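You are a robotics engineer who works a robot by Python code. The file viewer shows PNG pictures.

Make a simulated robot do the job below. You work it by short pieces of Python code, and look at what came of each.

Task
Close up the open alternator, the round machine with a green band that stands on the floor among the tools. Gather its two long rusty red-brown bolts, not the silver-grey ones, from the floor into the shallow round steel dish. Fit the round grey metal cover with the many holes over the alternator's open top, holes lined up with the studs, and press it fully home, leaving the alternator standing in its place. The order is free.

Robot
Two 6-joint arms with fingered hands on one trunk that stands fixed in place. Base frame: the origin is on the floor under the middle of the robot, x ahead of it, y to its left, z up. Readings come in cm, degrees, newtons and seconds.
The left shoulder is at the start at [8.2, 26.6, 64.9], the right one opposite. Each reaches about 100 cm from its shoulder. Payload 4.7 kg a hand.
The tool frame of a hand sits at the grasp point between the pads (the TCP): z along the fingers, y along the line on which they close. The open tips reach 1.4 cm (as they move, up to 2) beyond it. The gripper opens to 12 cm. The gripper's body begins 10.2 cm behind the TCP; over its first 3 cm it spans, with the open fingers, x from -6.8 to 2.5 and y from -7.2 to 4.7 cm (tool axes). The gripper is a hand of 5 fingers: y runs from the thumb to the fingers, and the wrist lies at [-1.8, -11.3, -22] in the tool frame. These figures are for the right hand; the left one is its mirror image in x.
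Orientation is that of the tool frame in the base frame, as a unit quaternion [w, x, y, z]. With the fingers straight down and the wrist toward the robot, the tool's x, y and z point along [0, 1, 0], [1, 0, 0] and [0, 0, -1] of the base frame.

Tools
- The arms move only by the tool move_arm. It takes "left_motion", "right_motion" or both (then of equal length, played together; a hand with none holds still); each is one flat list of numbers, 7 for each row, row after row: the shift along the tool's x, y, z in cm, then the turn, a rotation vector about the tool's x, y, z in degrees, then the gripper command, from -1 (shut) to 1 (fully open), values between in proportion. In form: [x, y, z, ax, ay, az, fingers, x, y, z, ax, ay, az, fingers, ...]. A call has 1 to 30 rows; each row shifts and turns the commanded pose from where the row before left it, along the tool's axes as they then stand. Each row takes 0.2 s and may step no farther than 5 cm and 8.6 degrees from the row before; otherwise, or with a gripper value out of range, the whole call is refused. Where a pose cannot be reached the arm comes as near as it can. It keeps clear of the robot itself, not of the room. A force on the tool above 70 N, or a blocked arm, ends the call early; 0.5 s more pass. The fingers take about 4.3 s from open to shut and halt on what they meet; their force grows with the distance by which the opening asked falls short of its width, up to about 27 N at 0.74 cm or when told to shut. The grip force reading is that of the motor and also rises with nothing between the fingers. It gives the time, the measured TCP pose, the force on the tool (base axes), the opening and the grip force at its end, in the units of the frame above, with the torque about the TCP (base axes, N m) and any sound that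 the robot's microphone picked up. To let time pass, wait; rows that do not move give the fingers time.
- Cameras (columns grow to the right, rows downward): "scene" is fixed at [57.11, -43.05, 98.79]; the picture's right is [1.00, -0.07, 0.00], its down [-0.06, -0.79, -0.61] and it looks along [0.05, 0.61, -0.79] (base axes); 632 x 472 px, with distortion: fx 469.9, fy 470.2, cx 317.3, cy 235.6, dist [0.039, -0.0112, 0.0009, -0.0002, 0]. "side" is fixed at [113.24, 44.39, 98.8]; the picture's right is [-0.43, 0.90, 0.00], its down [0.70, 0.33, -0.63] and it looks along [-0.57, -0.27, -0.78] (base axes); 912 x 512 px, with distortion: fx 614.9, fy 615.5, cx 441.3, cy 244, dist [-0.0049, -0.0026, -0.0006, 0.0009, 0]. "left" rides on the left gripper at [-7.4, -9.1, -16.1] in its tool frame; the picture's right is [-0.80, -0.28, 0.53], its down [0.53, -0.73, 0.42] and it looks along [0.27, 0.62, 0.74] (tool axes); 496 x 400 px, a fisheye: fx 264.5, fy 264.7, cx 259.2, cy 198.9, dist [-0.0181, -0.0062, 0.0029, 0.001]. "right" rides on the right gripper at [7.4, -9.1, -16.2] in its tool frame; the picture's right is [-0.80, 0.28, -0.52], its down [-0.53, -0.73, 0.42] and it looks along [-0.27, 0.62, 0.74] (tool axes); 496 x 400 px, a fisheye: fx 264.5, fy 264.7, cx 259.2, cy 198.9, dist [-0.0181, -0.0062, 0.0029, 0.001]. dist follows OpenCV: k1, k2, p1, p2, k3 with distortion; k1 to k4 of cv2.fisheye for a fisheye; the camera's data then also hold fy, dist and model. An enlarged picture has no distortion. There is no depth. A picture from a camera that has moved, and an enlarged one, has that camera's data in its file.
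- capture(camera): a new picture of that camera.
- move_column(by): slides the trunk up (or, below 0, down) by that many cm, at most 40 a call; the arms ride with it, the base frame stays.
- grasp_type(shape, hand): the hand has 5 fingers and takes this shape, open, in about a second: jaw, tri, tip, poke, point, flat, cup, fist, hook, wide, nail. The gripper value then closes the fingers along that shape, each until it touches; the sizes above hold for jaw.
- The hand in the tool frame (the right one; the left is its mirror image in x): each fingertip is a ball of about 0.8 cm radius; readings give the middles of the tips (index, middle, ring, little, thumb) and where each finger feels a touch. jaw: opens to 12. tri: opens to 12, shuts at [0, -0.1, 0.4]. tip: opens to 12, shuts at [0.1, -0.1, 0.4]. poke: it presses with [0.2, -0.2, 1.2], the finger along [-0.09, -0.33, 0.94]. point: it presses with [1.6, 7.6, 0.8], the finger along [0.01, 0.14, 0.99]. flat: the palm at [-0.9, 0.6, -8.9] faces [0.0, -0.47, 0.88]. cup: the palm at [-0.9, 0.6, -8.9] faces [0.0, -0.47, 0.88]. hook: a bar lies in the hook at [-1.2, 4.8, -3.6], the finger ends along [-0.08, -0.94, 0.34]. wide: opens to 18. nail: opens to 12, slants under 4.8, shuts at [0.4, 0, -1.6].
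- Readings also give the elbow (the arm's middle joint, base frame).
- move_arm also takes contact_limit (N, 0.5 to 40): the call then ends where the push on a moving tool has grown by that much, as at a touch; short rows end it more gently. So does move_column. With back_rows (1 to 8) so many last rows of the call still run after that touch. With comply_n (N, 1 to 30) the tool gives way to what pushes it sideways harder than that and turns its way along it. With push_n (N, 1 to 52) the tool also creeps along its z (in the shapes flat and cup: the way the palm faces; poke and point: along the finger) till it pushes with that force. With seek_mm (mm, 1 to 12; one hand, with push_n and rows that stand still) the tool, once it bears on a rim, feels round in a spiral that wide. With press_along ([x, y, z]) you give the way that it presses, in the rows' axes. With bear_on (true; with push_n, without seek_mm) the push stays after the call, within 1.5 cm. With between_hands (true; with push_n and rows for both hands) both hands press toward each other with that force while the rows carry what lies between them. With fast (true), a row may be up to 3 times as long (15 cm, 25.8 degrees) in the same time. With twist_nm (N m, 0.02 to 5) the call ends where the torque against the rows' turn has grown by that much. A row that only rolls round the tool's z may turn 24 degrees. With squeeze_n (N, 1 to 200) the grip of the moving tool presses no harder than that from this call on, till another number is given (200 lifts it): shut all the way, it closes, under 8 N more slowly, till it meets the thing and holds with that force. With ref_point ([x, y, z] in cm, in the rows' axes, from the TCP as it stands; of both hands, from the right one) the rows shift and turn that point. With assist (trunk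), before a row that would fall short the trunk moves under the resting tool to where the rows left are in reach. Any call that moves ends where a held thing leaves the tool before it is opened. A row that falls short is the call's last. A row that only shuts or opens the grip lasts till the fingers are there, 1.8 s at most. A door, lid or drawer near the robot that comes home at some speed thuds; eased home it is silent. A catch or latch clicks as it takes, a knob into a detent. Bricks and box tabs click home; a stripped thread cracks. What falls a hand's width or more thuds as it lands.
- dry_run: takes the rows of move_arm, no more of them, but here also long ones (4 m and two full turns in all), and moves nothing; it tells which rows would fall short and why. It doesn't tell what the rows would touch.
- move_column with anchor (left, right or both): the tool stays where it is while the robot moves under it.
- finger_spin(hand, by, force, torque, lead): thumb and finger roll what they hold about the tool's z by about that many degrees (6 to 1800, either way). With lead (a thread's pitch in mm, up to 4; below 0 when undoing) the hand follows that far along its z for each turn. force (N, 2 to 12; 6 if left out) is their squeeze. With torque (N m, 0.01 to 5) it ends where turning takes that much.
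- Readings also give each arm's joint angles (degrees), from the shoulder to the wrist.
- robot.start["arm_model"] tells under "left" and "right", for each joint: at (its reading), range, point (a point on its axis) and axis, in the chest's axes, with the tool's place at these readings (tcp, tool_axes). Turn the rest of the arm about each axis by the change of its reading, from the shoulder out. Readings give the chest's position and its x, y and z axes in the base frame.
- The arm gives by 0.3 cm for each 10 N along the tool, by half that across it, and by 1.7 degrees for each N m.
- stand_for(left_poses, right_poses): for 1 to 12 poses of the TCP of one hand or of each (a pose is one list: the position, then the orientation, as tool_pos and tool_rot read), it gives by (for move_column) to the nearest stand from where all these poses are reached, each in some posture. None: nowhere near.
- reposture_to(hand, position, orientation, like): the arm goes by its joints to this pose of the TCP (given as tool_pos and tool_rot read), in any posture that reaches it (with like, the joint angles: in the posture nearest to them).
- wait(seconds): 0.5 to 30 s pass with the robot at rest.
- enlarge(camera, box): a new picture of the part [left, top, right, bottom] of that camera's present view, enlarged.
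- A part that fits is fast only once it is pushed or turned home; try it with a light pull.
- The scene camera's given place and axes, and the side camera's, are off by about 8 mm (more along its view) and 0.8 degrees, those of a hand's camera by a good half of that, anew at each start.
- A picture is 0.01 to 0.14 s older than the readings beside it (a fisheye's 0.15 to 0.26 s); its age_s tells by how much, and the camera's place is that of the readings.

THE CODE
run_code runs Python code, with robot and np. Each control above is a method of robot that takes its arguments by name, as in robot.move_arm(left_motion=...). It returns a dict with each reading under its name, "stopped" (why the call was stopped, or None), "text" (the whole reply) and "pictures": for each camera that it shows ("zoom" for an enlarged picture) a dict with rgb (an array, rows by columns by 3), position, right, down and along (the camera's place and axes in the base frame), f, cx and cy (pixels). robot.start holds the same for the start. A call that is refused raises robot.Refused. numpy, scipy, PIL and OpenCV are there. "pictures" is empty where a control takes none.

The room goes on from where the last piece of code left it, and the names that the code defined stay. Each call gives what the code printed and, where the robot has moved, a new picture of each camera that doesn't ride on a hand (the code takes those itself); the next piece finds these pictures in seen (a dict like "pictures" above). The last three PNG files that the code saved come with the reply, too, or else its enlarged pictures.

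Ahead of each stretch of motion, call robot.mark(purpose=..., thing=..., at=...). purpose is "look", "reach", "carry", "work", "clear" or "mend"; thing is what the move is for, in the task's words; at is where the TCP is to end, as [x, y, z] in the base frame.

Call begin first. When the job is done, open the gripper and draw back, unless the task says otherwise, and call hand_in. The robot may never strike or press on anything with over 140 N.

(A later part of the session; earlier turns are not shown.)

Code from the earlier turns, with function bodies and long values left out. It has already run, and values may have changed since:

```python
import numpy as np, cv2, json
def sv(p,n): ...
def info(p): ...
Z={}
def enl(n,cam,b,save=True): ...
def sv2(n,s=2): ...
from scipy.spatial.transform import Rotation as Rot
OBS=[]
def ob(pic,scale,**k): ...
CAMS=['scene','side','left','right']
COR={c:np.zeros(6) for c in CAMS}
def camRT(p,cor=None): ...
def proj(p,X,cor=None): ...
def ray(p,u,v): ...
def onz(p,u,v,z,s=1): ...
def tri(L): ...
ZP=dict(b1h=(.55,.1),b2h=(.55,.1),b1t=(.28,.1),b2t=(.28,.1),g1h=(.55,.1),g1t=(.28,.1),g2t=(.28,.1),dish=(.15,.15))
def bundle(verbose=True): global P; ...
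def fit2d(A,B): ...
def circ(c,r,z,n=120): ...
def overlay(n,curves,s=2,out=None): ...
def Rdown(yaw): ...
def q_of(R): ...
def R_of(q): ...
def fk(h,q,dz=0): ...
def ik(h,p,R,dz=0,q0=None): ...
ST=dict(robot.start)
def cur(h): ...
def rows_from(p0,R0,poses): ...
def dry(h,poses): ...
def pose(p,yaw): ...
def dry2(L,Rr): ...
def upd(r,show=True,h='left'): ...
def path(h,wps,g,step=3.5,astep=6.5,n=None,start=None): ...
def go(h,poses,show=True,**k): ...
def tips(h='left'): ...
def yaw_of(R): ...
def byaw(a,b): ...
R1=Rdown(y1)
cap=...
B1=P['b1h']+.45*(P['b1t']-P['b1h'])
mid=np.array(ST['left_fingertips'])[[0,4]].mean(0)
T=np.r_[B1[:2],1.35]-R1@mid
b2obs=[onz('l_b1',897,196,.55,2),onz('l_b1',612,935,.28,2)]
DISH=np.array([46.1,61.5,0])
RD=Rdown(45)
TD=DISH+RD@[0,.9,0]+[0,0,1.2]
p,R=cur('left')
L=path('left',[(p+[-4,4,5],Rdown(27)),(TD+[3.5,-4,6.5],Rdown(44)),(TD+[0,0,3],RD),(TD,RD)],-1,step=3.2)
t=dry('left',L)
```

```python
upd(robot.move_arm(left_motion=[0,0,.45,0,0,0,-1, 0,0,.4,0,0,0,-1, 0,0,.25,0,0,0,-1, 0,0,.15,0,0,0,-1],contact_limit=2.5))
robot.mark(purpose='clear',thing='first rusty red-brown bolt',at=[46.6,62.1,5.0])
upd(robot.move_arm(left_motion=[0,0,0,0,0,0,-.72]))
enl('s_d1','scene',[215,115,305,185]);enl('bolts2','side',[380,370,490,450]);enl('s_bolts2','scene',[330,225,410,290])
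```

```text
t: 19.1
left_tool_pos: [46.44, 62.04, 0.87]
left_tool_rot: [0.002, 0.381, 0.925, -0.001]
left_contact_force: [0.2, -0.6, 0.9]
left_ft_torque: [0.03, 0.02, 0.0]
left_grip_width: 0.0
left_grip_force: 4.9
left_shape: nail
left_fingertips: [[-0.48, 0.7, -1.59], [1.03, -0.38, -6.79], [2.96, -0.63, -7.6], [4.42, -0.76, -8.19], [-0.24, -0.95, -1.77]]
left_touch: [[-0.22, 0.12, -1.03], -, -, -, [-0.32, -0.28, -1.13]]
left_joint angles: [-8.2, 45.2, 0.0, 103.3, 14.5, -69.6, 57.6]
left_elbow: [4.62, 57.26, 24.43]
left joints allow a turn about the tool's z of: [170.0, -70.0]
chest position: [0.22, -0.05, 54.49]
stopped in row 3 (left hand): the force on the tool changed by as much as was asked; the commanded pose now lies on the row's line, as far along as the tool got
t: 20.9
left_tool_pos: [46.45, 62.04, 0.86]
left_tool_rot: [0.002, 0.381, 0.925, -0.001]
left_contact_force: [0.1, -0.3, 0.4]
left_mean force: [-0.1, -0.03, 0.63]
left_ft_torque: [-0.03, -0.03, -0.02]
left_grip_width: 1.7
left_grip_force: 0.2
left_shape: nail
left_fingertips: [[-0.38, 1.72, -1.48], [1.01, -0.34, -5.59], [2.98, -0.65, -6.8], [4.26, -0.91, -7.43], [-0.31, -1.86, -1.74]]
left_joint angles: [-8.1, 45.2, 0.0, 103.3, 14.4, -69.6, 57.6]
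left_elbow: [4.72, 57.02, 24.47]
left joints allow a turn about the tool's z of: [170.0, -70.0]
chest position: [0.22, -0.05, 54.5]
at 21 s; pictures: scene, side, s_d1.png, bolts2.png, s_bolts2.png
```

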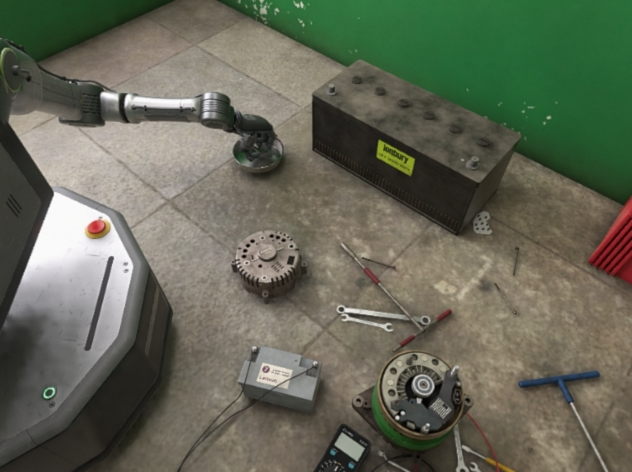

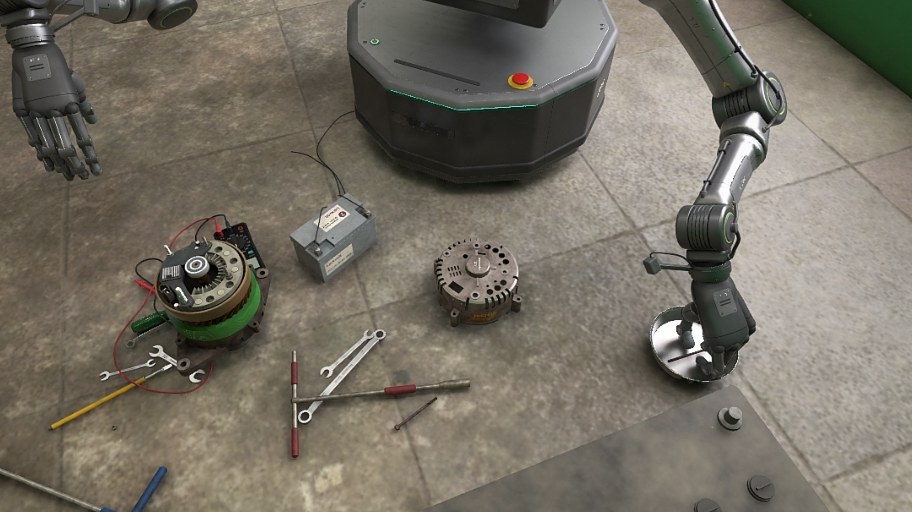

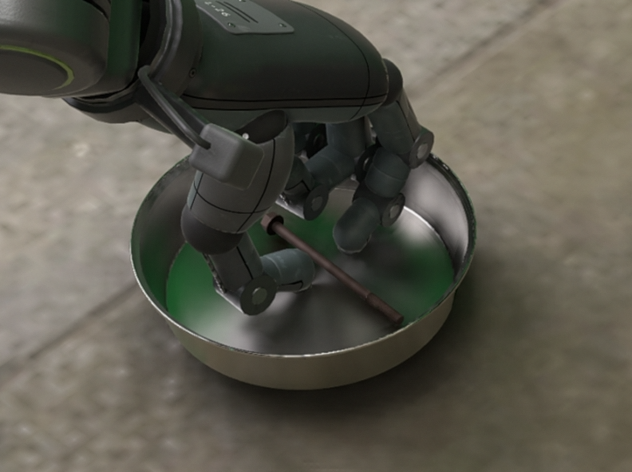

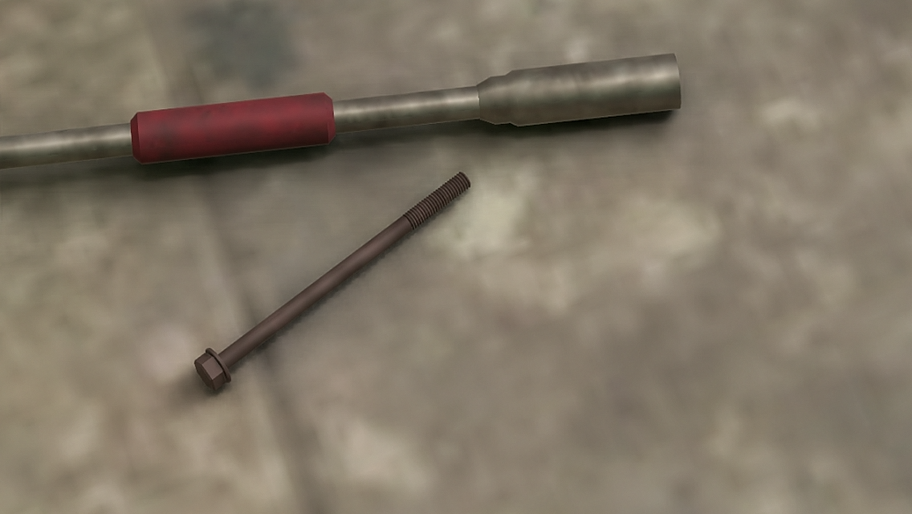

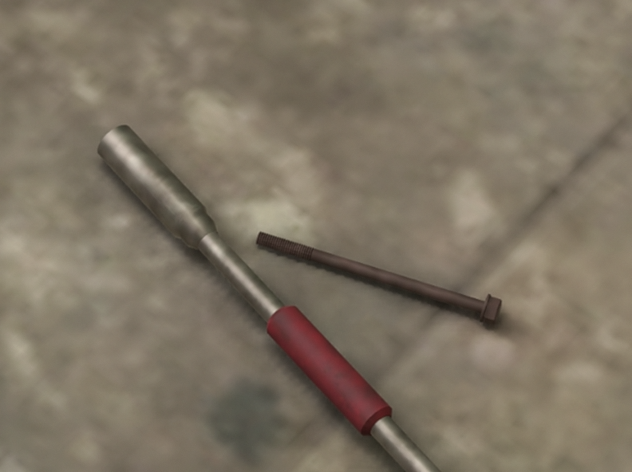

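```python
ZP.pop('dish');ZP.update(n2h=(.55,.1),n2t=(.28,.1))
ob('bolts2',1,n2h=(212,370),n2t=(464,179));ob('s_bolts2',1,n2h=(492,310),n2t=(259,239))
bundle(False);print({c:COR[c].round(2) for c in CAMS});print({k:P[k].round(2) for k in ['dish','n2h','n2t','shaft','wA','wB','wC','wD']})
B2=P['n2h']+.45*(P['n2t']-P['n2h']);y2=byaw('n2h','n2t');R2_=Rdown(y2);print(B2,y2)
mid=np.array(ST['left_fingertips'])[[0,4]].mean(0)
T2=np.r_[B2[:2],2.2]-R2_@mid
p,R=cur('left')
L=path('left',[(p+[0,0,3],R),(p+[3.5,-4,7],Rdown(47)),(T2+[-3,4,6.5],Rdown(y2-2)),(T2+[0,0,2.5],R2_),(T2,R2_)],-.72,step=3.8)
t=dry('left',L);print(len(L),t)
if t.startswith('every'):
    robot.mark(purpose='reach',thing='second rusty red-brown bolt',at=[float(T2[0]),float(T2[1]),-0.6])
    go('left',L);print(tips()[[0,4]])
    enl('l_b2','left',[215,185,350,320]);enl('s_b2','scene',[345,215,425,285]);enl('d_d1','side',[640,290,770,400])
    tp=tips()[[0,4]]
    overlay('l_b2',[np.array([P['n2h'],P['n2t'],B2]),tp,np.array([np.r_[tp.mean(0)[:2],.4]])])
```

```text
{'scene': array([-0.14, -0.67, -0.93, -0.7 , -0.78, -1.1 ]), 'side': array([ 0.62, -0.83, -0.65, -0.2 , -0.  , -0.03]), 'left': array([ 0.21,  1.61, -1.63, -0.04, -1.01,  0.64]), 'right': array([ 0.19,  0.51,  0.04,  0.13, -0.25,  0.35])}
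{'dish': array([44.84, 61.98,  1.3 ]), 'n2h': array([79.68, 21.04,  0.57]), 'n2t': array([71.97, 24.62,  0.27]), 'shaft': array([ 76.4 , -15.74,  21.02]), 'wA': array([54.05, 23.89,  7.45]), 'wB': array([47.67, 15.28,  7.45]), 'wC': array([43.51, 19.62,  7.56]), 'wD': array([46.98, 26.76,  7.48])}
[76.215 22.655  0.432] 65.1002969445486
19 every row is in reach
left fingertips at the last pose, as now bent (base frame): [[77.2, 24.2, 2.1], [75.0, 22.9, 6.2], [73.1, 23.4, 7.4], [71.8, 23.8, 8.1], [75.6, 21.0, 2.3]]
t: 25.3
left_tool_pos: [76.1, 22.98, 0.64]
left_tool_rot: [-0.001, 0.216, 0.976, 0.0]
left_contact_force: [0.2, 0.9, -0.9]
left_ft_torque: [0.01, 0.02, -0.02]
left_grip_width: 1.7
left_grip_force: 0.2
left_shape: nail
left_fingertips: [[-0.38, 1.72, -1.48], [1.01, -0.34, -5.59], [3.07, -0.77, -6.69], [4.3, -1.04, -7.28], [-0.31, -1.86, -1.74]]
left_joint angles: [42.0, -2.7, 0.0, 53.6, -34.2, -85.6, 78.8]
left_elbow: [37.79, 20.59, 24.33]
left joints allow a turn about the tool's z of: [140.0, -30.0]
chest position: [0.28, -0.14, 54.42]
[[77.173 24.378  2.119]
 [75.6   21.162  2.38 ]]
at 25 s; pictures: scene, side, s_b2.png, d_d1.png, l_b2_o.png
```

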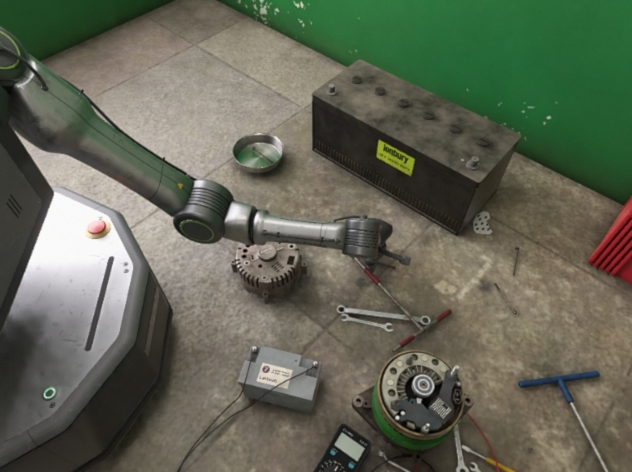

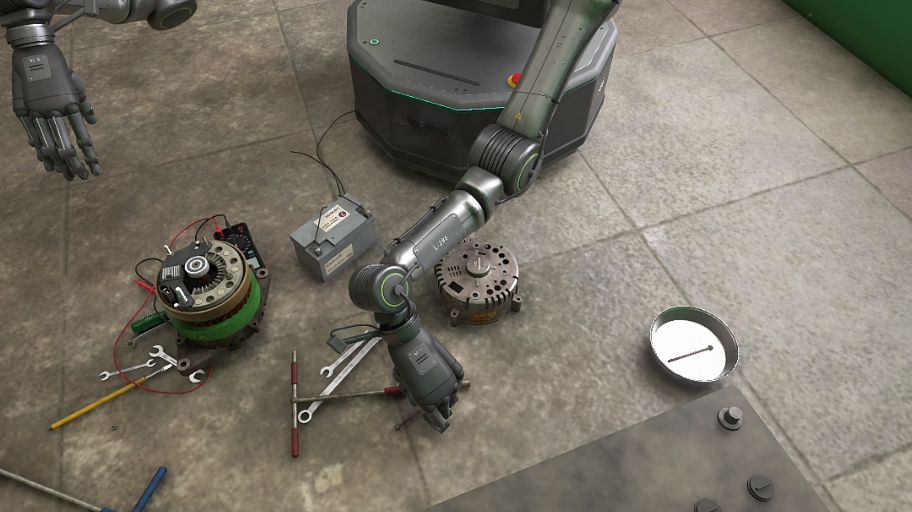

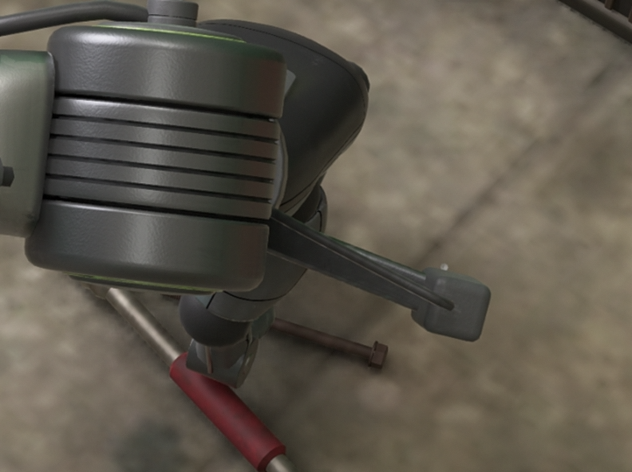

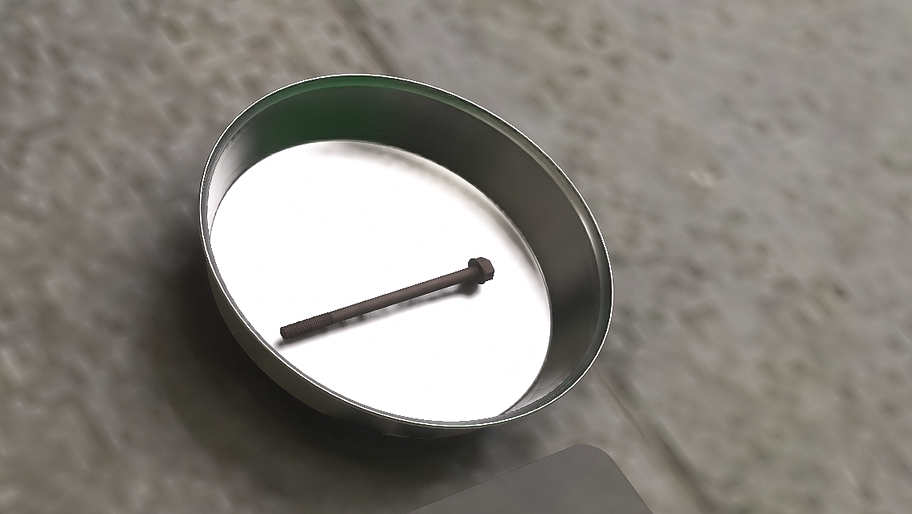

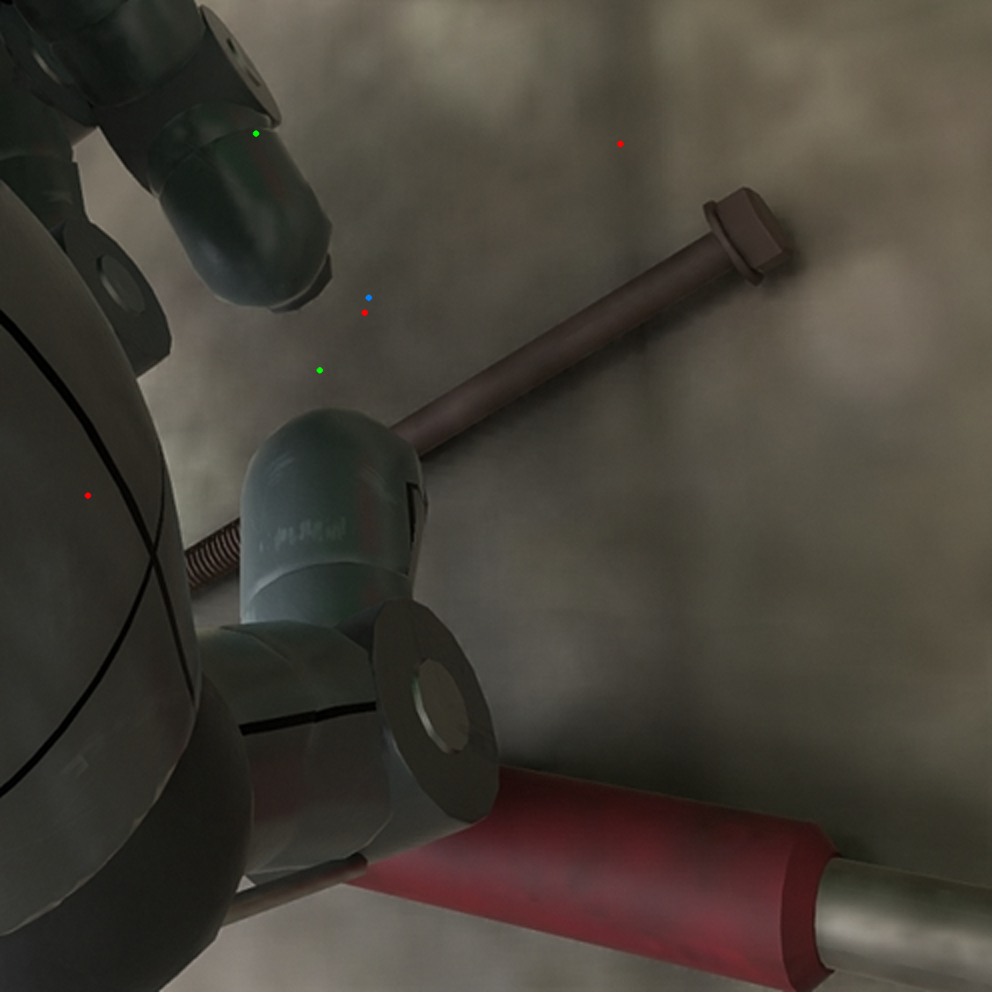

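```python
tmp=enl('tmp','left',[225,195,360,330],False)
Z['l_b1_orig']=dict(Z['l_b1']);Z['l_b1_orig'].update(f=tmp['f'],cx=tmp['cx'],cy=tmp['cy'],position=Z['l_b1']['position']+np.array([78.32,25.8,3.22])-np.array([78.11,26.23,2.4]))
OBS[:]=[(o[0],'l_b1_orig' if o[1]=='l_b1' else o[1],*o[2:]) for o in OBS]
_enl=enl
def enl(n,cam,b,save=True):
    assert not any(o[1]==n for o in OBS),'name in use'
    return _enl(n,cam,b,save)
ob('l_b2',2,n2h=(750,232))
for c in CAMS: COR[c]=np.zeros(6)
bundle(False);print({c:COR[c].round(2) for c in CAMS});print({k:P[k].round(2) for k in ['dish','n2h','n2t','shaft','wA','wB','wC','wD']})
B2=P['n2h']+.45*(P['n2t']-P['n2h']);y2=byaw('n2h','n2t');print(B2,y2,R2_.T@(B2-tp.mean(0)))
overlay('l_b2',[np.array([P['n2h'],P['n2t'],B2]),tp,np.array([np.r_[tp.mean(0)[:2],.4]])])
print('wrench red',onz('bolts',133,138,.9),onz('bolts',332,117,.9),tri([('bolts',133,138),('s_bolts2',378,420)]),tri([('bolts',332,117),('s_bolts2',279,316)]))
```

```text
{'scene': array([ 0.61, -0.49,  0.08, -0.89, -0.62, -0.76]), 'side': array([-0.24,  0.12,  0.14, -0.04, -0.02,  0.41]), 'left': array([-0.24,  0.5 , -0.12, -0.14,  0.05,  0.55]), 'right': array([ 0.41,  0.11,  1.03, -0.22, -0.12,  0.5 ])}
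{'dish': array([46.24, 60.99,  1.18]), 'n2h': array([80.43, 20.24,  0.53]), 'n2t': array([72.85, 23.84,  0.29]), 'shaft': array([ 76.98, -16.04,  20.97]), 'wA': array([55.22, 23.29,  7.54]), 'wB': array([48.82, 14.78,  7.53]), 'wC': array([44.7 , 19.09,  7.57]), 'wD': array([48.21, 26.16,  7.51])}
[77.017 21.856  0.42 ] 64.56835760503145 [-0.957 -0.564  1.829]
wrench red [75.754 15.449  0.9  ] [72.981 20.     0.9  ] [75.869 15.612  1.348] [73.06  20.064  1.127]
at 25 s; pictures: l_b2_o.png
```

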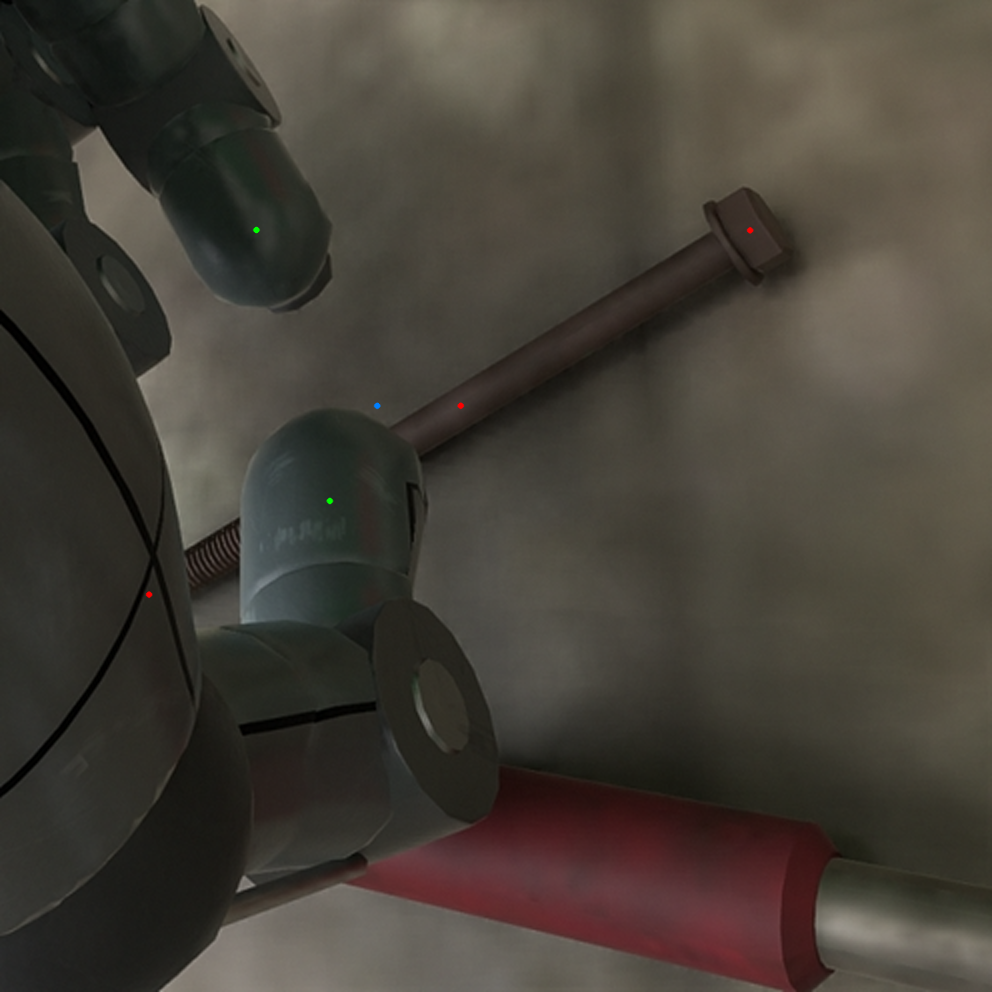

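```python
def tri_tool(L):
    A=np.zeros((3,3));b=np.zeros(3)
    for n,u,v,s,(p,R) in L:
        T,d=ray(n,(u+.5)/s-.5,(v+.5)/s-.5);T=R.T@(T-p);d=R.T@d;M=np.eye(3)-np.outer(d,d);A+=M;b+=M@T
    return np.linalg.solve(A,b)
pd=(np.array([46.45,62.04,.86]),R_of([0.002, 0.381, 0.925, -0.001]))
ip=tri_tool([('l_b2',440,705,2,cur('left')),('s_d1',259,296,1,pd),('s_b2',249,362,1,cur('left'))]);print(ip)
for yaw in [64.6,60,56]:
  for fr in [.45,.40,.35]:
    Rr_=Rdown(yaw);B=P['n2h']+fr*(P['n2t']-P['n2h']);T=np.r_[B[:2],0]-Rr_@np.r_[mid[:2],0]+[0,0,-.63]
    a=np.linspace(0,6.28,40);pts=np.concatenate([np.stack([ip[0]+dx+0*a,ip[1]+1.0*np.cos(a),ip[2]+1.0*np.sin(a)],1) for dx in (0,.9,1.8)])@Rr_.T+T
    A_=np.array([75.87,15.61,1.35]);d=np.array([73.06,20.06,1.13])-A_;d/=np.linalg.norm(d)
    print(yaw,fr,np.linalg.norm(np.cross(pts-A_,d),axis=1).min()-.7)
```

```text
[-1.005 -4.259 -2.275]
64.6 0.45 -0.5590414428343381
64.6 0.4 -0.6132204521144539
64.6 0.35 -0.5260351825080488
60 0.45 -0.6063636586596697
60 0.4 -0.5945490116707375
60 0.35 -0.5787156473690327
56 0.45 -0.5923318686687009
56 0.4 -0.5789742703427544
56 0.35 -0.6770924113582732
at 25 s; pictures: none, as the robot has not moved
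```

```python
enl('r_b2','right',[105,15,175,75]);enl('d_b2','side',[370,360,480,440])
p,R=cur('left');ipw=p+R@ip
overlay('r_b2',[np.array([ipw]),tp]);overlay('d_b2',[np.array([ipw]),tp],s=1)
```

```text
at 25 s; pictures: d_b2.png, r_b2_o.png, d_b2_o.png
```

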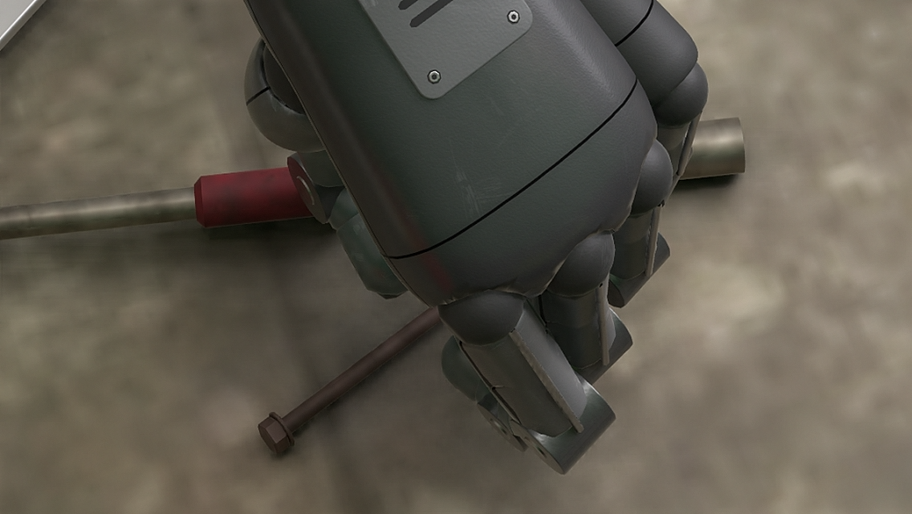

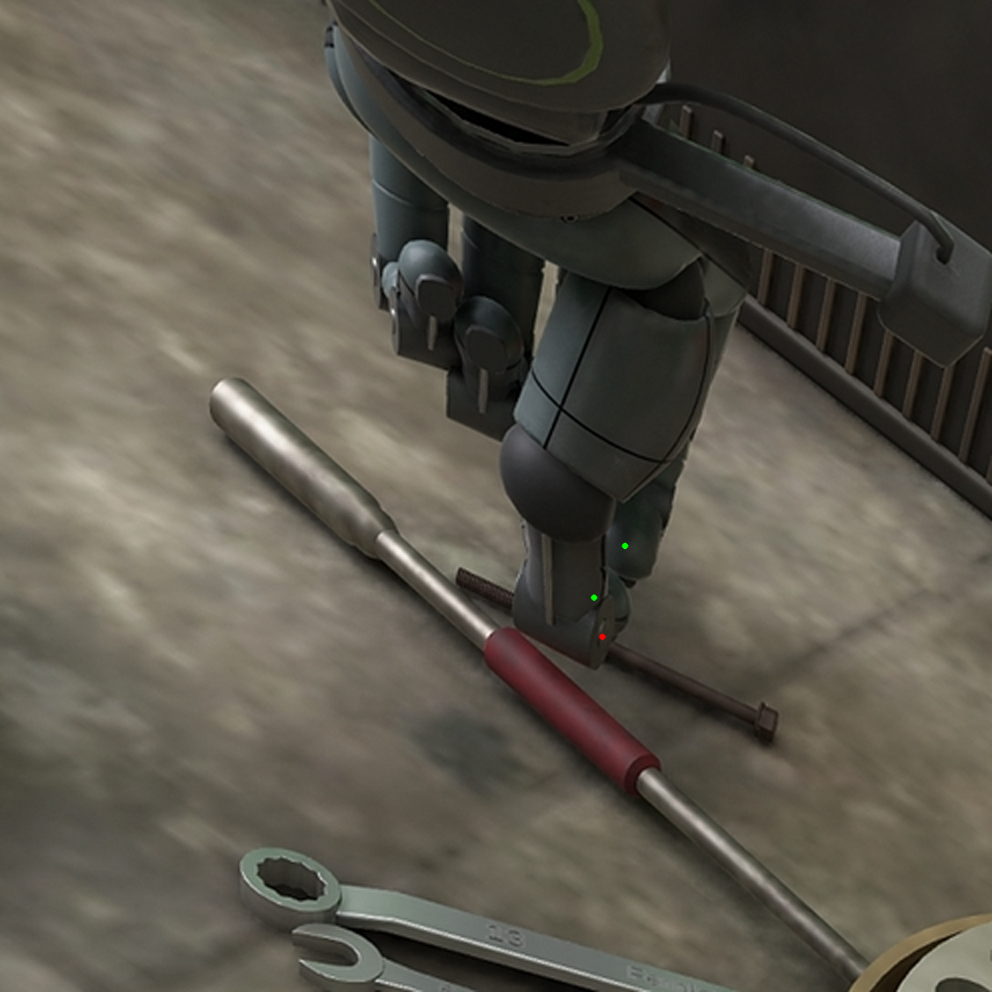

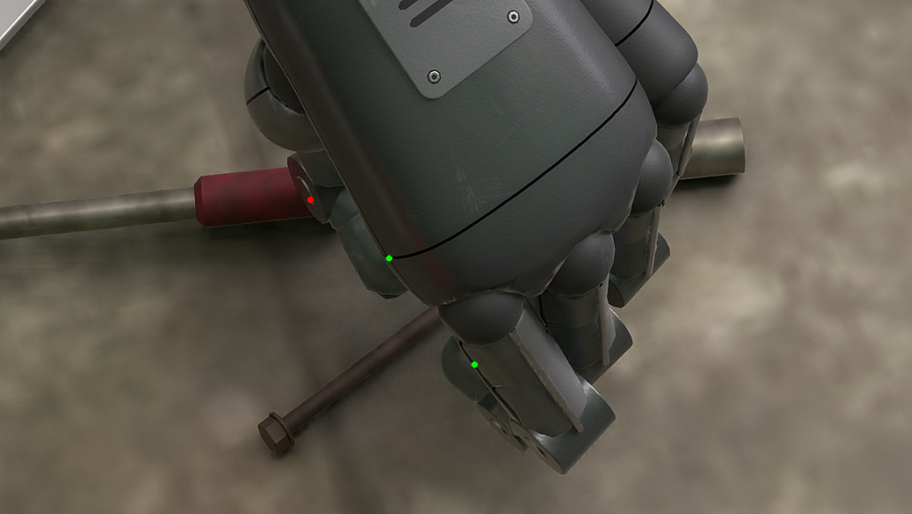

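```python
c_=cur('left')
ip=tri_tool([('l_b2',440,705,2,c_),('d_b2',306,189,1,c_),('r_b2',607,626,2,c_),('s_b2',249,362,1,c_)]);print(ip)
W1=tri([('bolts',133,138),('s_bolts2',378,420),('r_b2',644/2,776/2)]);W2=tri([('bolts',332,117),('s_bolts2',279,316),('r_b2',498/2,640/2)]);print(W1,W2)
def clear(yaw,fr,dy=0,lean=0,z=-.63):
    Rr_=Rdown(yaw)@Rot.from_euler('x',lean,degrees=True).as_matrix();B=P['n2h']+fr*(P['n2t']-P['n2h']);T=np.r_[B[:2],z+1.61]-Rr_@(mid-[0,dy,0])
    a=np.linspace(0,6.28,40);pts=np.concatenate([np.stack([ip[0]+dx+0*a,ip[1]+1.05*np.cos(a),ip[2]+1.05*np.sin(a)],1) for dx in (0,.45,.9,1.35,1.8)])@Rr_.T+T
    d=W2-W1;d/=np.linalg.norm(d)
    return round(np.linalg.norm(np.cross(pts-W1,d),axis=1).min()-.68,2)
for yaw in [75,64.6,55]:
  for fr in [.45,.35,.25,.18]:
    print(yaw,fr,[clear(yaw,fr,dy,l) for dy in (0,.3) for l in (0,5,10,15)])
for yaw in [-115.4,-105]:
    q,e,pts=ik('left',np.r_[B2[:2],-.63],Rdown(yaw),-10);print(q,e)
```

```text
[-1.06  -4.452 -2.668]
[75.838 15.604  1.214] [73.046 20.067  1.11 ]
75 0.45 [np.float64(-0.63), np.float64(-0.36), np.float64(0.01), np.float64(0.39), np.float64(-0.56), np.float64(-0.25), np.float64(0.08), np.float64(0.42)]
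75 0.35 [np.float64(-0.39), np.float64(-0.09), np.float64(0.25), np.float64(0.61), np.float64(-0.19), np.float64(0.06), np.float64(0.36), np.float64(0.68)]
75 0.25 [np.float64(-0.0), np.float64(0.26), np.float64(0.56), np.float64(0.89), np.float64(0.21), np.float64(0.43), np.float64(0.7), np.float64(1.0)]
75 0.18 [np.float64(0.29), np.float64(0.52), np.float64(0.8), np.float64(1.12), np.float64(0.49), np.float64(0.7), np.float64(0.96), np.float64(1.24)]
64.6 0.45 [np.float64(-0.62), np.float64(-0.46), np.float64(-0.07), np.float64(0.31), np.float64(-0.61), np.float64(-0.41), np.float64(-0.05), np.float64(0.3)]
64.6 0.35 [np.float64(-0.62), np.float64(-0.32), np.float64(0.06), np.float64(0.45), np.float64(-0.49), np.float64(-0.19), np.float64(0.15), np.float64(0.5)]
64.6 0.25 [np.float64(-0.36), np.float64(-0.05), np.float64(0.31), np.float64(0.67), np.float64(-0.15), np.float64(0.13), np.float64(0.44), np.float64(0.77)]
64.6 0.18 [np.float64(-0.1), np.float64(0.19), np.float64(0.51), np.float64(0.87), np.float64(0.13), np.float64(0.38), np.float64(0.67), np.float64(0.99)]
55 0.45 [np.float64(-0.61), np.float64(-0.45), np.float64(-0.08), np.float64(0.29), np.float64(-0.65), np.float64(-0.44), np.float64(-0.09), np.float64(0.27)]
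55 0.35 [np.float64(-0.65), np.float64(-0.39), np.float64(0.0), np.float64(0.39), np.float64(-0.6), np.float64(-0.29), np.float64(0.07), np.float64(0.43)]
55 0.25 [np.float64(-0.52), np.float64(-0.19), np.float64(0.19), np.float64(0.58), np.float64(-0.32), np.float64(-0.02), np.float64(0.31), np.float64(0.67)]
55 0.18 [np.float64(-0.29), np.float64(0.02), np.float64(0.37), np.float64(0.75), np.float64(-0.07), np.float64(0.21), np.float64(0.53), np.float64(0.87)]
[  60.693   13.037    0.       9.788   48.035  -80.401 -124.834] 4.147757796775922
[  60.018   13.648    0.       9.789   51.407  -77.141 -117.245] 3.1674631911398032
at 25 s; pictures: none, as the robot has not moved
```

```python
Rb=Rdown(67)@Rot.from_euler('x',8,degrees=True).as_matrix();B=P['n2h']+.28*(P['n2t']-P['n2h'])
T=np.r_[B[:2],1.45]-Rb@(mid+[0,-.05,.5])+[0,0,-.5]
p,R=cur('left');rv=Rot.from_matrix(Rb@R.T).as_rotvec()
L=[(p+(T-p)*[f,f,fz],Rot.from_rotvec(rv*f).as_matrix()@R,-.78) for f,fz in ((.2,0),(.55,.1),(.85,.35),(1,.75),(1,1))]
robot.mark(purpose='reach',thing='second rusty red-brown bolt',at=[float(T[0]),float(T[1]),-0.5])
go('left',L)
upd(robot.move_arm(left_motion=[0,0,0,0,0,0,-.78]*4,push_n=3));tp=tips()[[0,4]];print(tp,B)
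enl('l_b3','left',[215,185,350,320]);sv2('l_b3');enl('r_b3','right',[105,15,175,75])
```

```text
t: 26.7
left_tool_pos: [77.98, 21.26, -0.16]
left_tool_rot: [-0.013, 0.197, 0.978, -0.07]
left_contact_force: [-0.1, 0.0, 0.3]
left_ft_torque: [0.03, 0.03, 0.04]
left_grip_width: 1.25
left_grip_force: 0.1
left_shape: nail
left_fingertips: [[-0.42, 1.49, -1.38], [1.08, -0.41, -5.7], [2.92, -0.87, -6.57], [4.36, -1.05, -7.32], [-0.34, -1.63, -1.58]]
left_joint angles: [48.6, -0.4, 0.0, 41.8, -23.4, -83.0, 82.6]
left_elbow: [41.46, 21.43, 27.99]
left joints allow a turn about the tool's z of: [120.0, -10.0]
chest position: [0.29, -0.13, 54.42]
t: 27.8
left_tool_pos: [77.93, 21.21, -0.35]
left_tool_rot: [-0.01, 0.196, 0.978, -0.068]
left_contact_force: [-0.5, 2.5, 4.7]
left_mean force: [-0.28, 0.5, 1.5]
left_ft_torque: [0.08, -0.06, 0.04]
left_grip_width: 1.32
left_grip_force: 0.1
left_shape: nail
left_fingertips: [[-0.46, 1.54, -1.57], [1.08, -0.41, -5.7], [2.92, -0.87, -6.57], [4.36, -1.05, -7.32], [-0.34, -1.63, -1.58]]
left_touch: [[-0.74, 1.98, -0.64], -, -, -, -]
left_joint angles: [48.6, -0.4, 0.0, 41.2, -23.7, -82.4, 83.1]
left_elbow: [41.55, 21.1, 27.86]
left joints allow a turn about the tool's z of: [120.0, -10.0]
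chest position: [0.27, -0.14, 54.43]
[[79.016 22.643  0.997]
 [77.694 19.794  1.441]] [78.305 21.244  0.461]
at 28 s; pictures: scene, side, l_b3.png, r_b3.png
```

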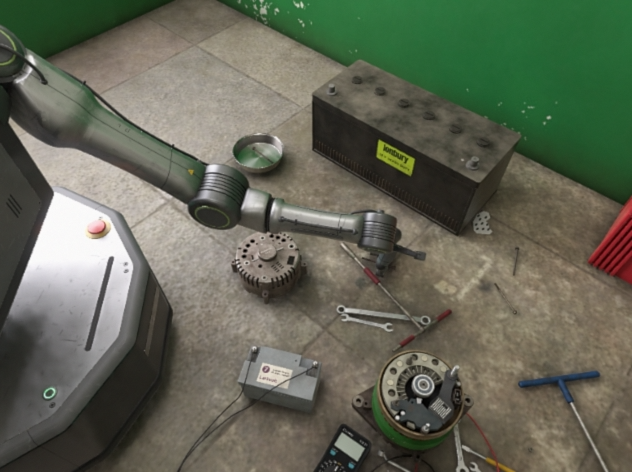

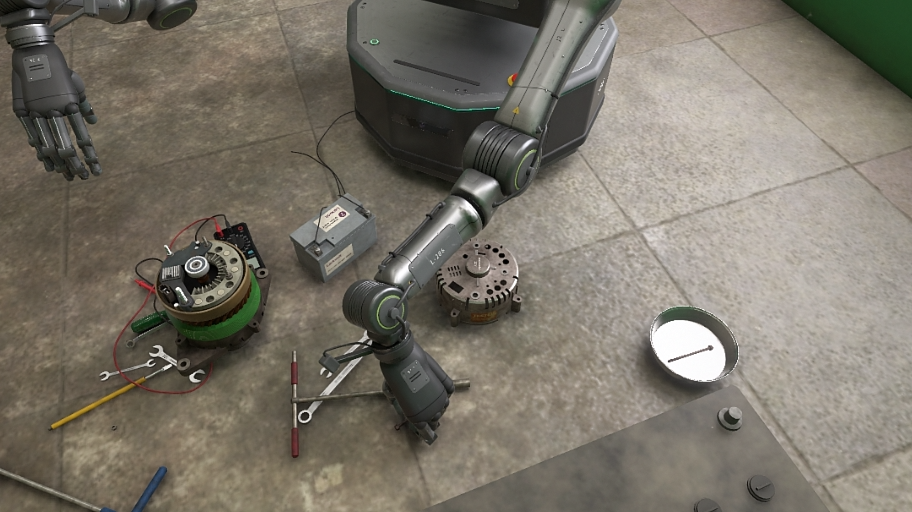

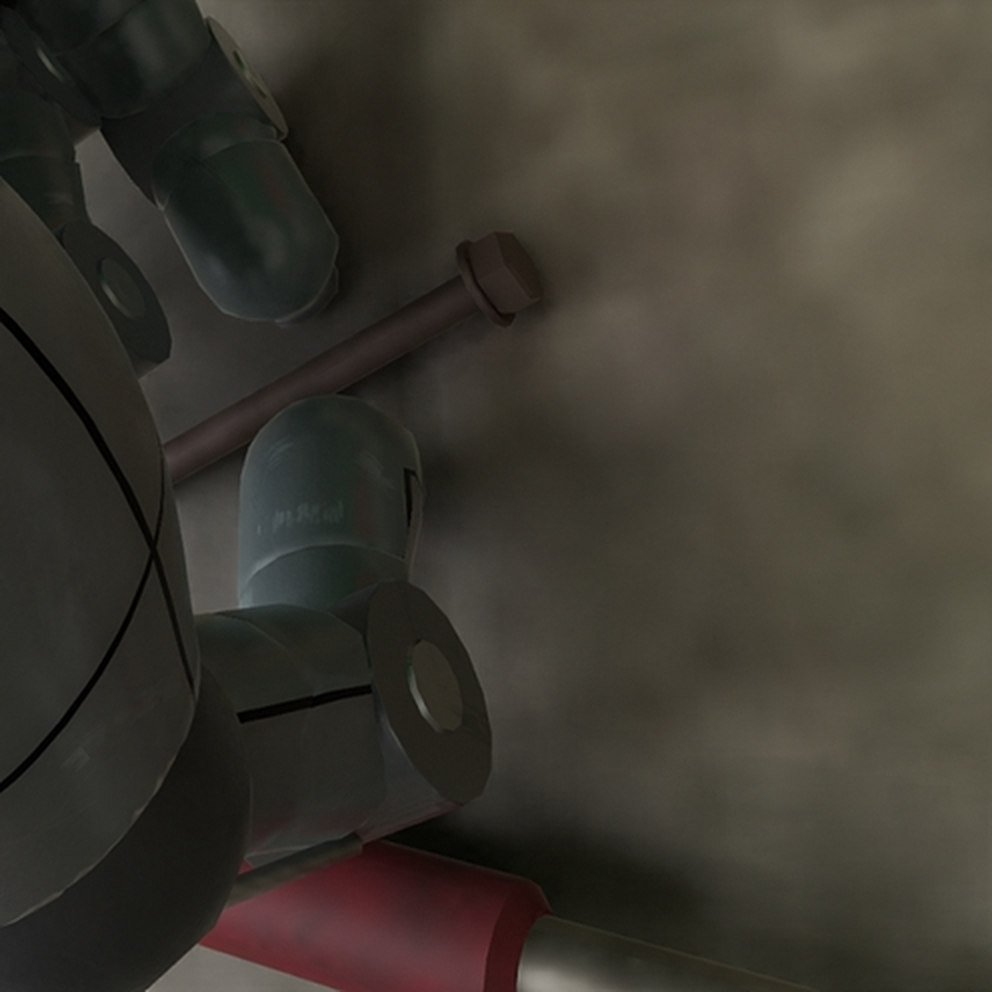

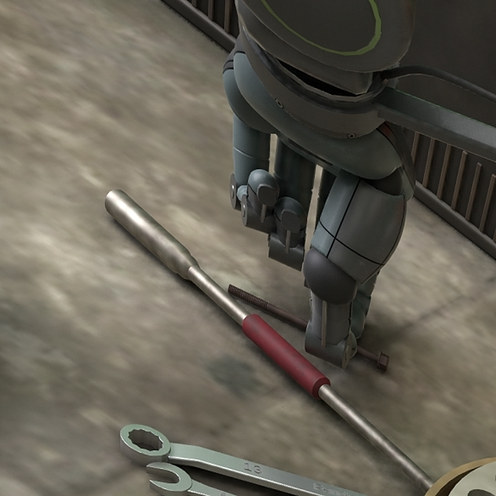

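```python
p,R=cur('left');piv=p+R@[-.74,1.98,-.64]
def clr(p,R,dy=.2):
    a=np.linspace(0,6.28,40);pts=np.concatenate([np.stack([ip[0]+dx+0*a,ip[1]+dy+1.05*np.cos(a),ip[2]+1.05*np.sin(a)],1) for dx in (0,.45,.9,1.35,1.8)])@R.T+p
    d=W2-W1;d/=np.linalg.norm(d);return np.linalg.norm(np.cross(pts-W1,d),axis=1).min()-.68
best=0
for dl in [0,2,3,4,5]:
    Rn=R@Rot.from_euler('x',-dl,degrees=True).as_matrix();pn=piv-Rn@[-.74,1.98,-.64];c=clr(pn,Rn);print(dl,pn,c)
    if c>.1: best=dl
upd(robot.move_arm(left_motion=[0,0,0,-best/2,0,0,-.78]*2+[0,0,0,0,0,0,-.78],ref_point=[-.74,1.98,-.64],push_n=3))
upd(robot.move_arm(left_motion=[0,0,0,0,0,0,-1]*3,push_n=3,squeeze_n=5))
robot.mark(purpose='carry',thing='second rusty red-brown bolt',at=[45.5,59.5,0.9])
p,R=cur('left')
go('left',[(p+[0,0,.8*i],R,-1) for i in (1,2,3,4)])
enl('l_b3','left',[215,185,350,320]);sv2('l_b3');enl('r_b3','right',[105,10,175,70]);sv2('r_b3')
```

```text
0 [77.93 21.21 -0.35] 0.39433867875155826
2 [77.936 21.223 -0.421] 0.18331528589404555
3 [77.939 21.23  -0.457] 0.08468175053663374
4 [77.943 21.238 -0.492] -0.016636235396523258
5 [77.946 21.246 -0.527] -0.11791354257870779
t: 28.8
left_tool_pos: [77.97, 21.19, -0.39]
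left_tool_rot: [-0.007, 0.197, 0.979, -0.051]
left_contact_force: [-1.3, 0.3, 2.6]
left_ft_torque: [0.01, -0.04, 0.04]
left_grip_width: 1.31
left_grip_force: 0.1
left_shape: nail
left_fingertips: [[-0.28, 1.47, -1.48], [1.08, -0.41, -5.7], [2.92, -0.87, -6.57], [4.36, -1.05, -7.32], [-0.34, -1.63, -1.58]]
left_touch: [[-0.67, 2.03, -0.72], -, -, -, -]
left_joint angles: [48.4, -1.1, 0.0, 41.1, -26.2, -82.1, 83.9]
left_elbow: [41.32, 20.98, 27.72]
left joints allow a turn about the tool's z of: [130.0, -10.0]
chest position: [0.28, -0.14, 54.42]
t: 30.4
left_tool_pos: [78.06, 21.16, -0.52]
left_tool_rot: [-0.008, 0.196, 0.979, -0.053]
left_contact_force: [0.2, 0.9, 1.1]
left_mean force: [0.49, 1.04, 2.5]
left_ft_torque: [0.01, 0.03, 0.0]
left_grip_width: 0.01
left_grip_force: 4.9
left_shape: nail
left_fingertips: [[-0.53, 0.83, -1.51], [0.99, -0.41, -6.41], [3.02, -0.92, -7.21], [4.25, -0.83, -7.94], [-0.37, -0.96, -1.73]]
left_touch: [[-0.41, 0.4, -0.97], -, -, -, [-0.31, -0.21, -1.22]]
left_joint angles: [48.4, -1.1, 0.0, 41.0, -26.1, -82.1, 83.9]
left_elbow: [41.32, 20.98, 27.72]
left joints allow a turn about the tool's z of: [130.0, -10.0]
chest position: [0.28, -0.14, 54.42]
t: 31.8
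left_tool_pos: [77.93, 21.01, 2.74]
left_tool_rot: [-0.009, 0.196, 0.979, -0.053]
left_contact_force: [0.1, -0.1, 0.2]
left_ft_torque: [-0.03, 0.01, 0.01]
left_grip_width: 0.01
left_grip_force: 4.9
left_shape: nail
left_fingertips: [[-0.59, 0.74, -1.61], [0.97, -0.3, -6.75], [2.99, -0.67, -7.63], [4.37, -0.7, -8.23], [-0.37, -0.96, -1.73]]
left_touch: [[-0.22, 0.11, -1.02], -, -, -, [-0.35, -0.28, -1.1]]
left_joint angles: [47.6, -1.0, 0.0, 48.4, -25.9, -87.9, 80.7]
left_elbow: [40.78, 21.42, 27.3]
left joints allow a turn about the tool's z of: [130.0, -20.0]
chest position: [0.29, -0.14, 54.42]
at 32 s; pictures: scene, side, l_b3.png, r_b3.png
```

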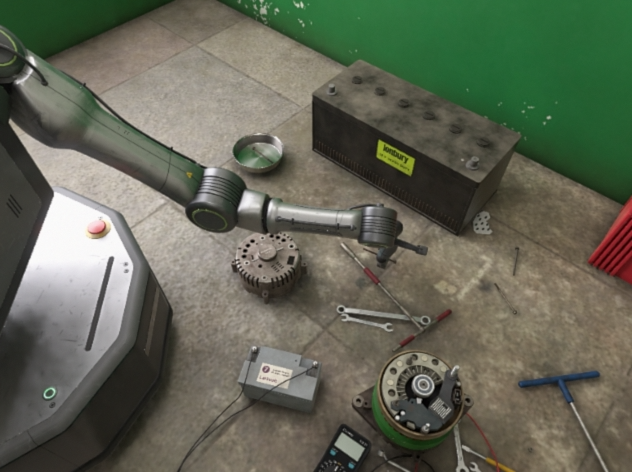

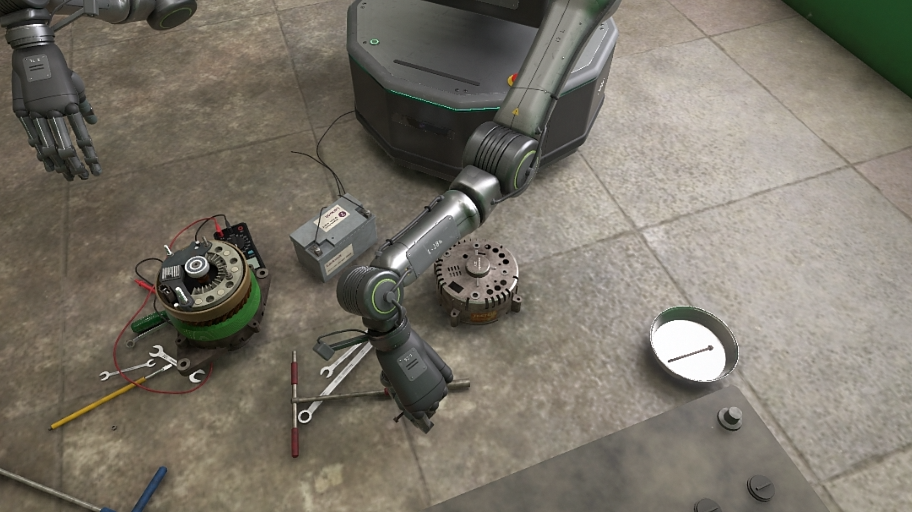

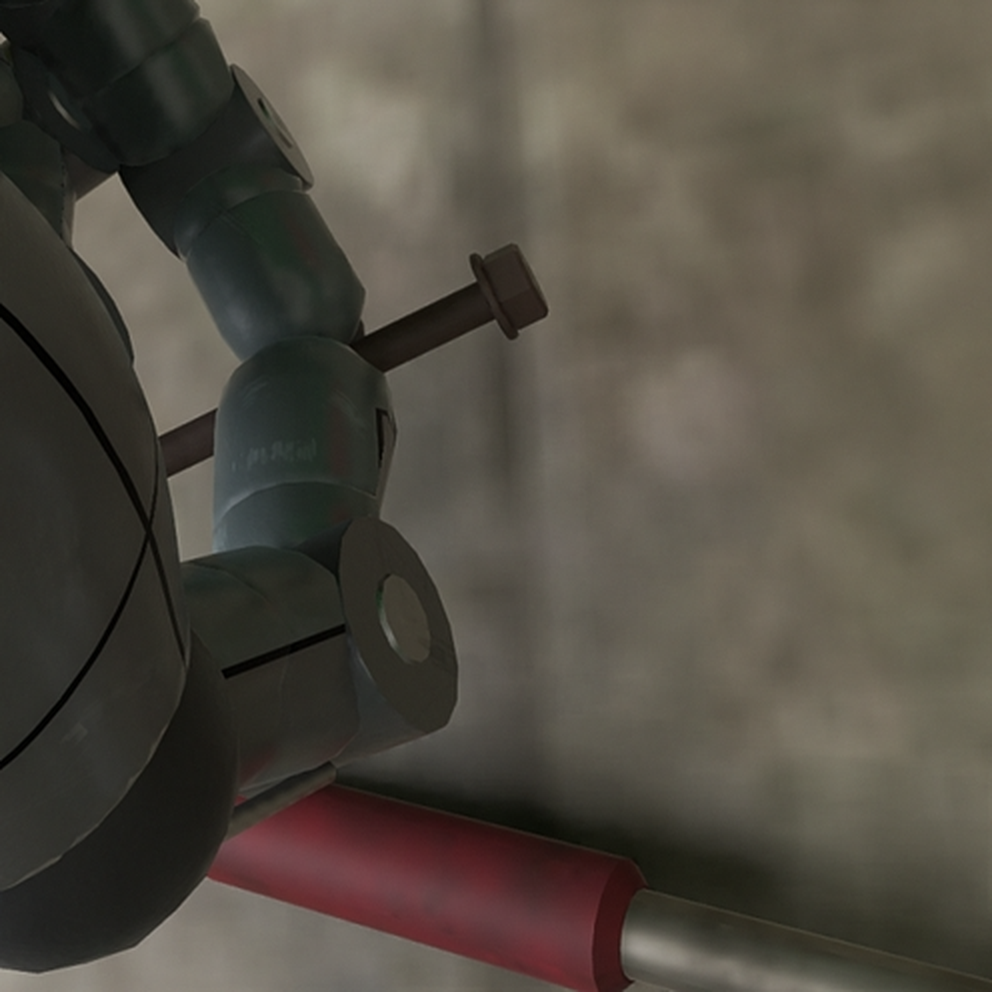

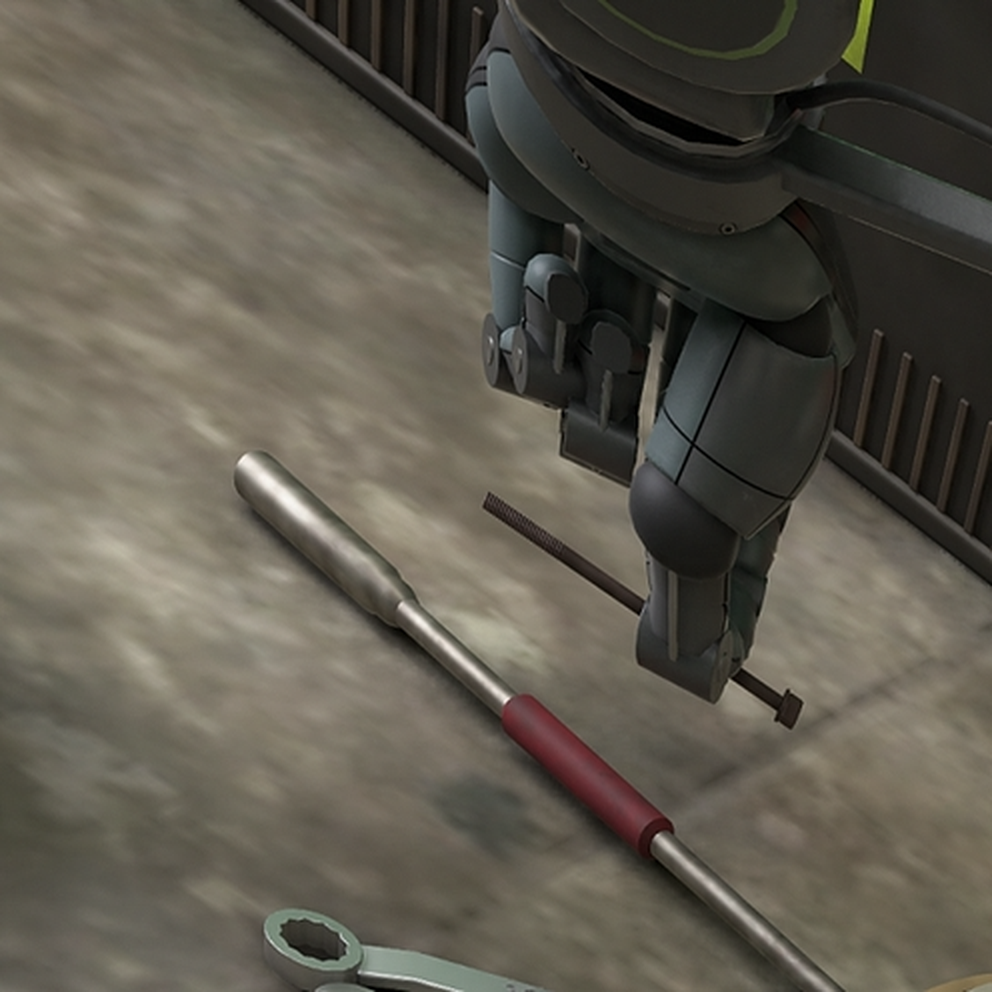

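```python
RD=Rdown(47)
h_=onz('d_d1',483,271,1.75);t_=onz('d_d1',283,334,1.45);D0=P['dish']
print(RD.T@(h_-D0),RD.T@(t_-D0))
overlay('d_d1',[circ(D0,6.3,1.2),circ(D0,7.35,4.4)],s=1)
TD=np.r_[D0[:2],2.0]+RD@[-1.1,-.6,0]
p,R=cur('left')
L=path('left',[(p+[-4,5,5],Rdown(63)),(TD+[3.5,-4,6.5],Rdown(48)),(TD+[0,0,3.2],RD),(TD,RD)],-1,step=3.2)
t=dry('left',L);print(len(L),t)
if t.startswith('every'):
    robot.mark(purpose='carry',thing='second rusty red-brown bolt',at=[float(TD[0]),float(TD[1]),1.3])
    go('left',L)
    cap('l1','left');enl('s_d2','scene',[215,115,305,185])
```

```text
[ 3.622  1.245 -0.57 ] [-4.811  0.514 -0.27 ]
21 every row is in reach
left fingertips at the last pose, as now bent (base frame): [[47.7, 60.2, 3.5], [45.9, 60.5, 8.7], [44.2, 61.7, 9.6], [43.2, 62.5, 10.2], [46.4, 59.2, 3.7]]
t: 36.4
left_tool_pos: [46.66, 59.97, 2.06]
left_tool_rot: [-0.002, 0.371, 0.929, -0.001]
left_contact_force: [0.4, 0.6, -0.3]
left_ft_torque: [-0.01, 0.01, 0.0]
left_grip_width: 0.01
left_grip_force: 5.6
left_shape: nail
left_fingertips: [[-0.59, 0.74, -1.61], [0.97, -0.3, -6.75], [2.99, -0.67, -7.63], [4.37, -0.7, -8.23], [-0.37, -0.96, -1.73]]
left_touch: [[-0.08, 0.07, -0.91], -, -, -, [-0.2, -0.2, -1.07]]
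left_joint angles: [-7.2, 43.6, 0.0, 106.8, 12.4, -74.9, 58.8]
left_elbow: [4.98, 56.22, 23.36]
left joints allow a turn about the tool's z of: [170.0, -60.0]
chest position: [0.19, 0.07, 54.52]
at 36 s; pictures: scene, side, d_d1_o.png, l1.png, s_d2.png
```

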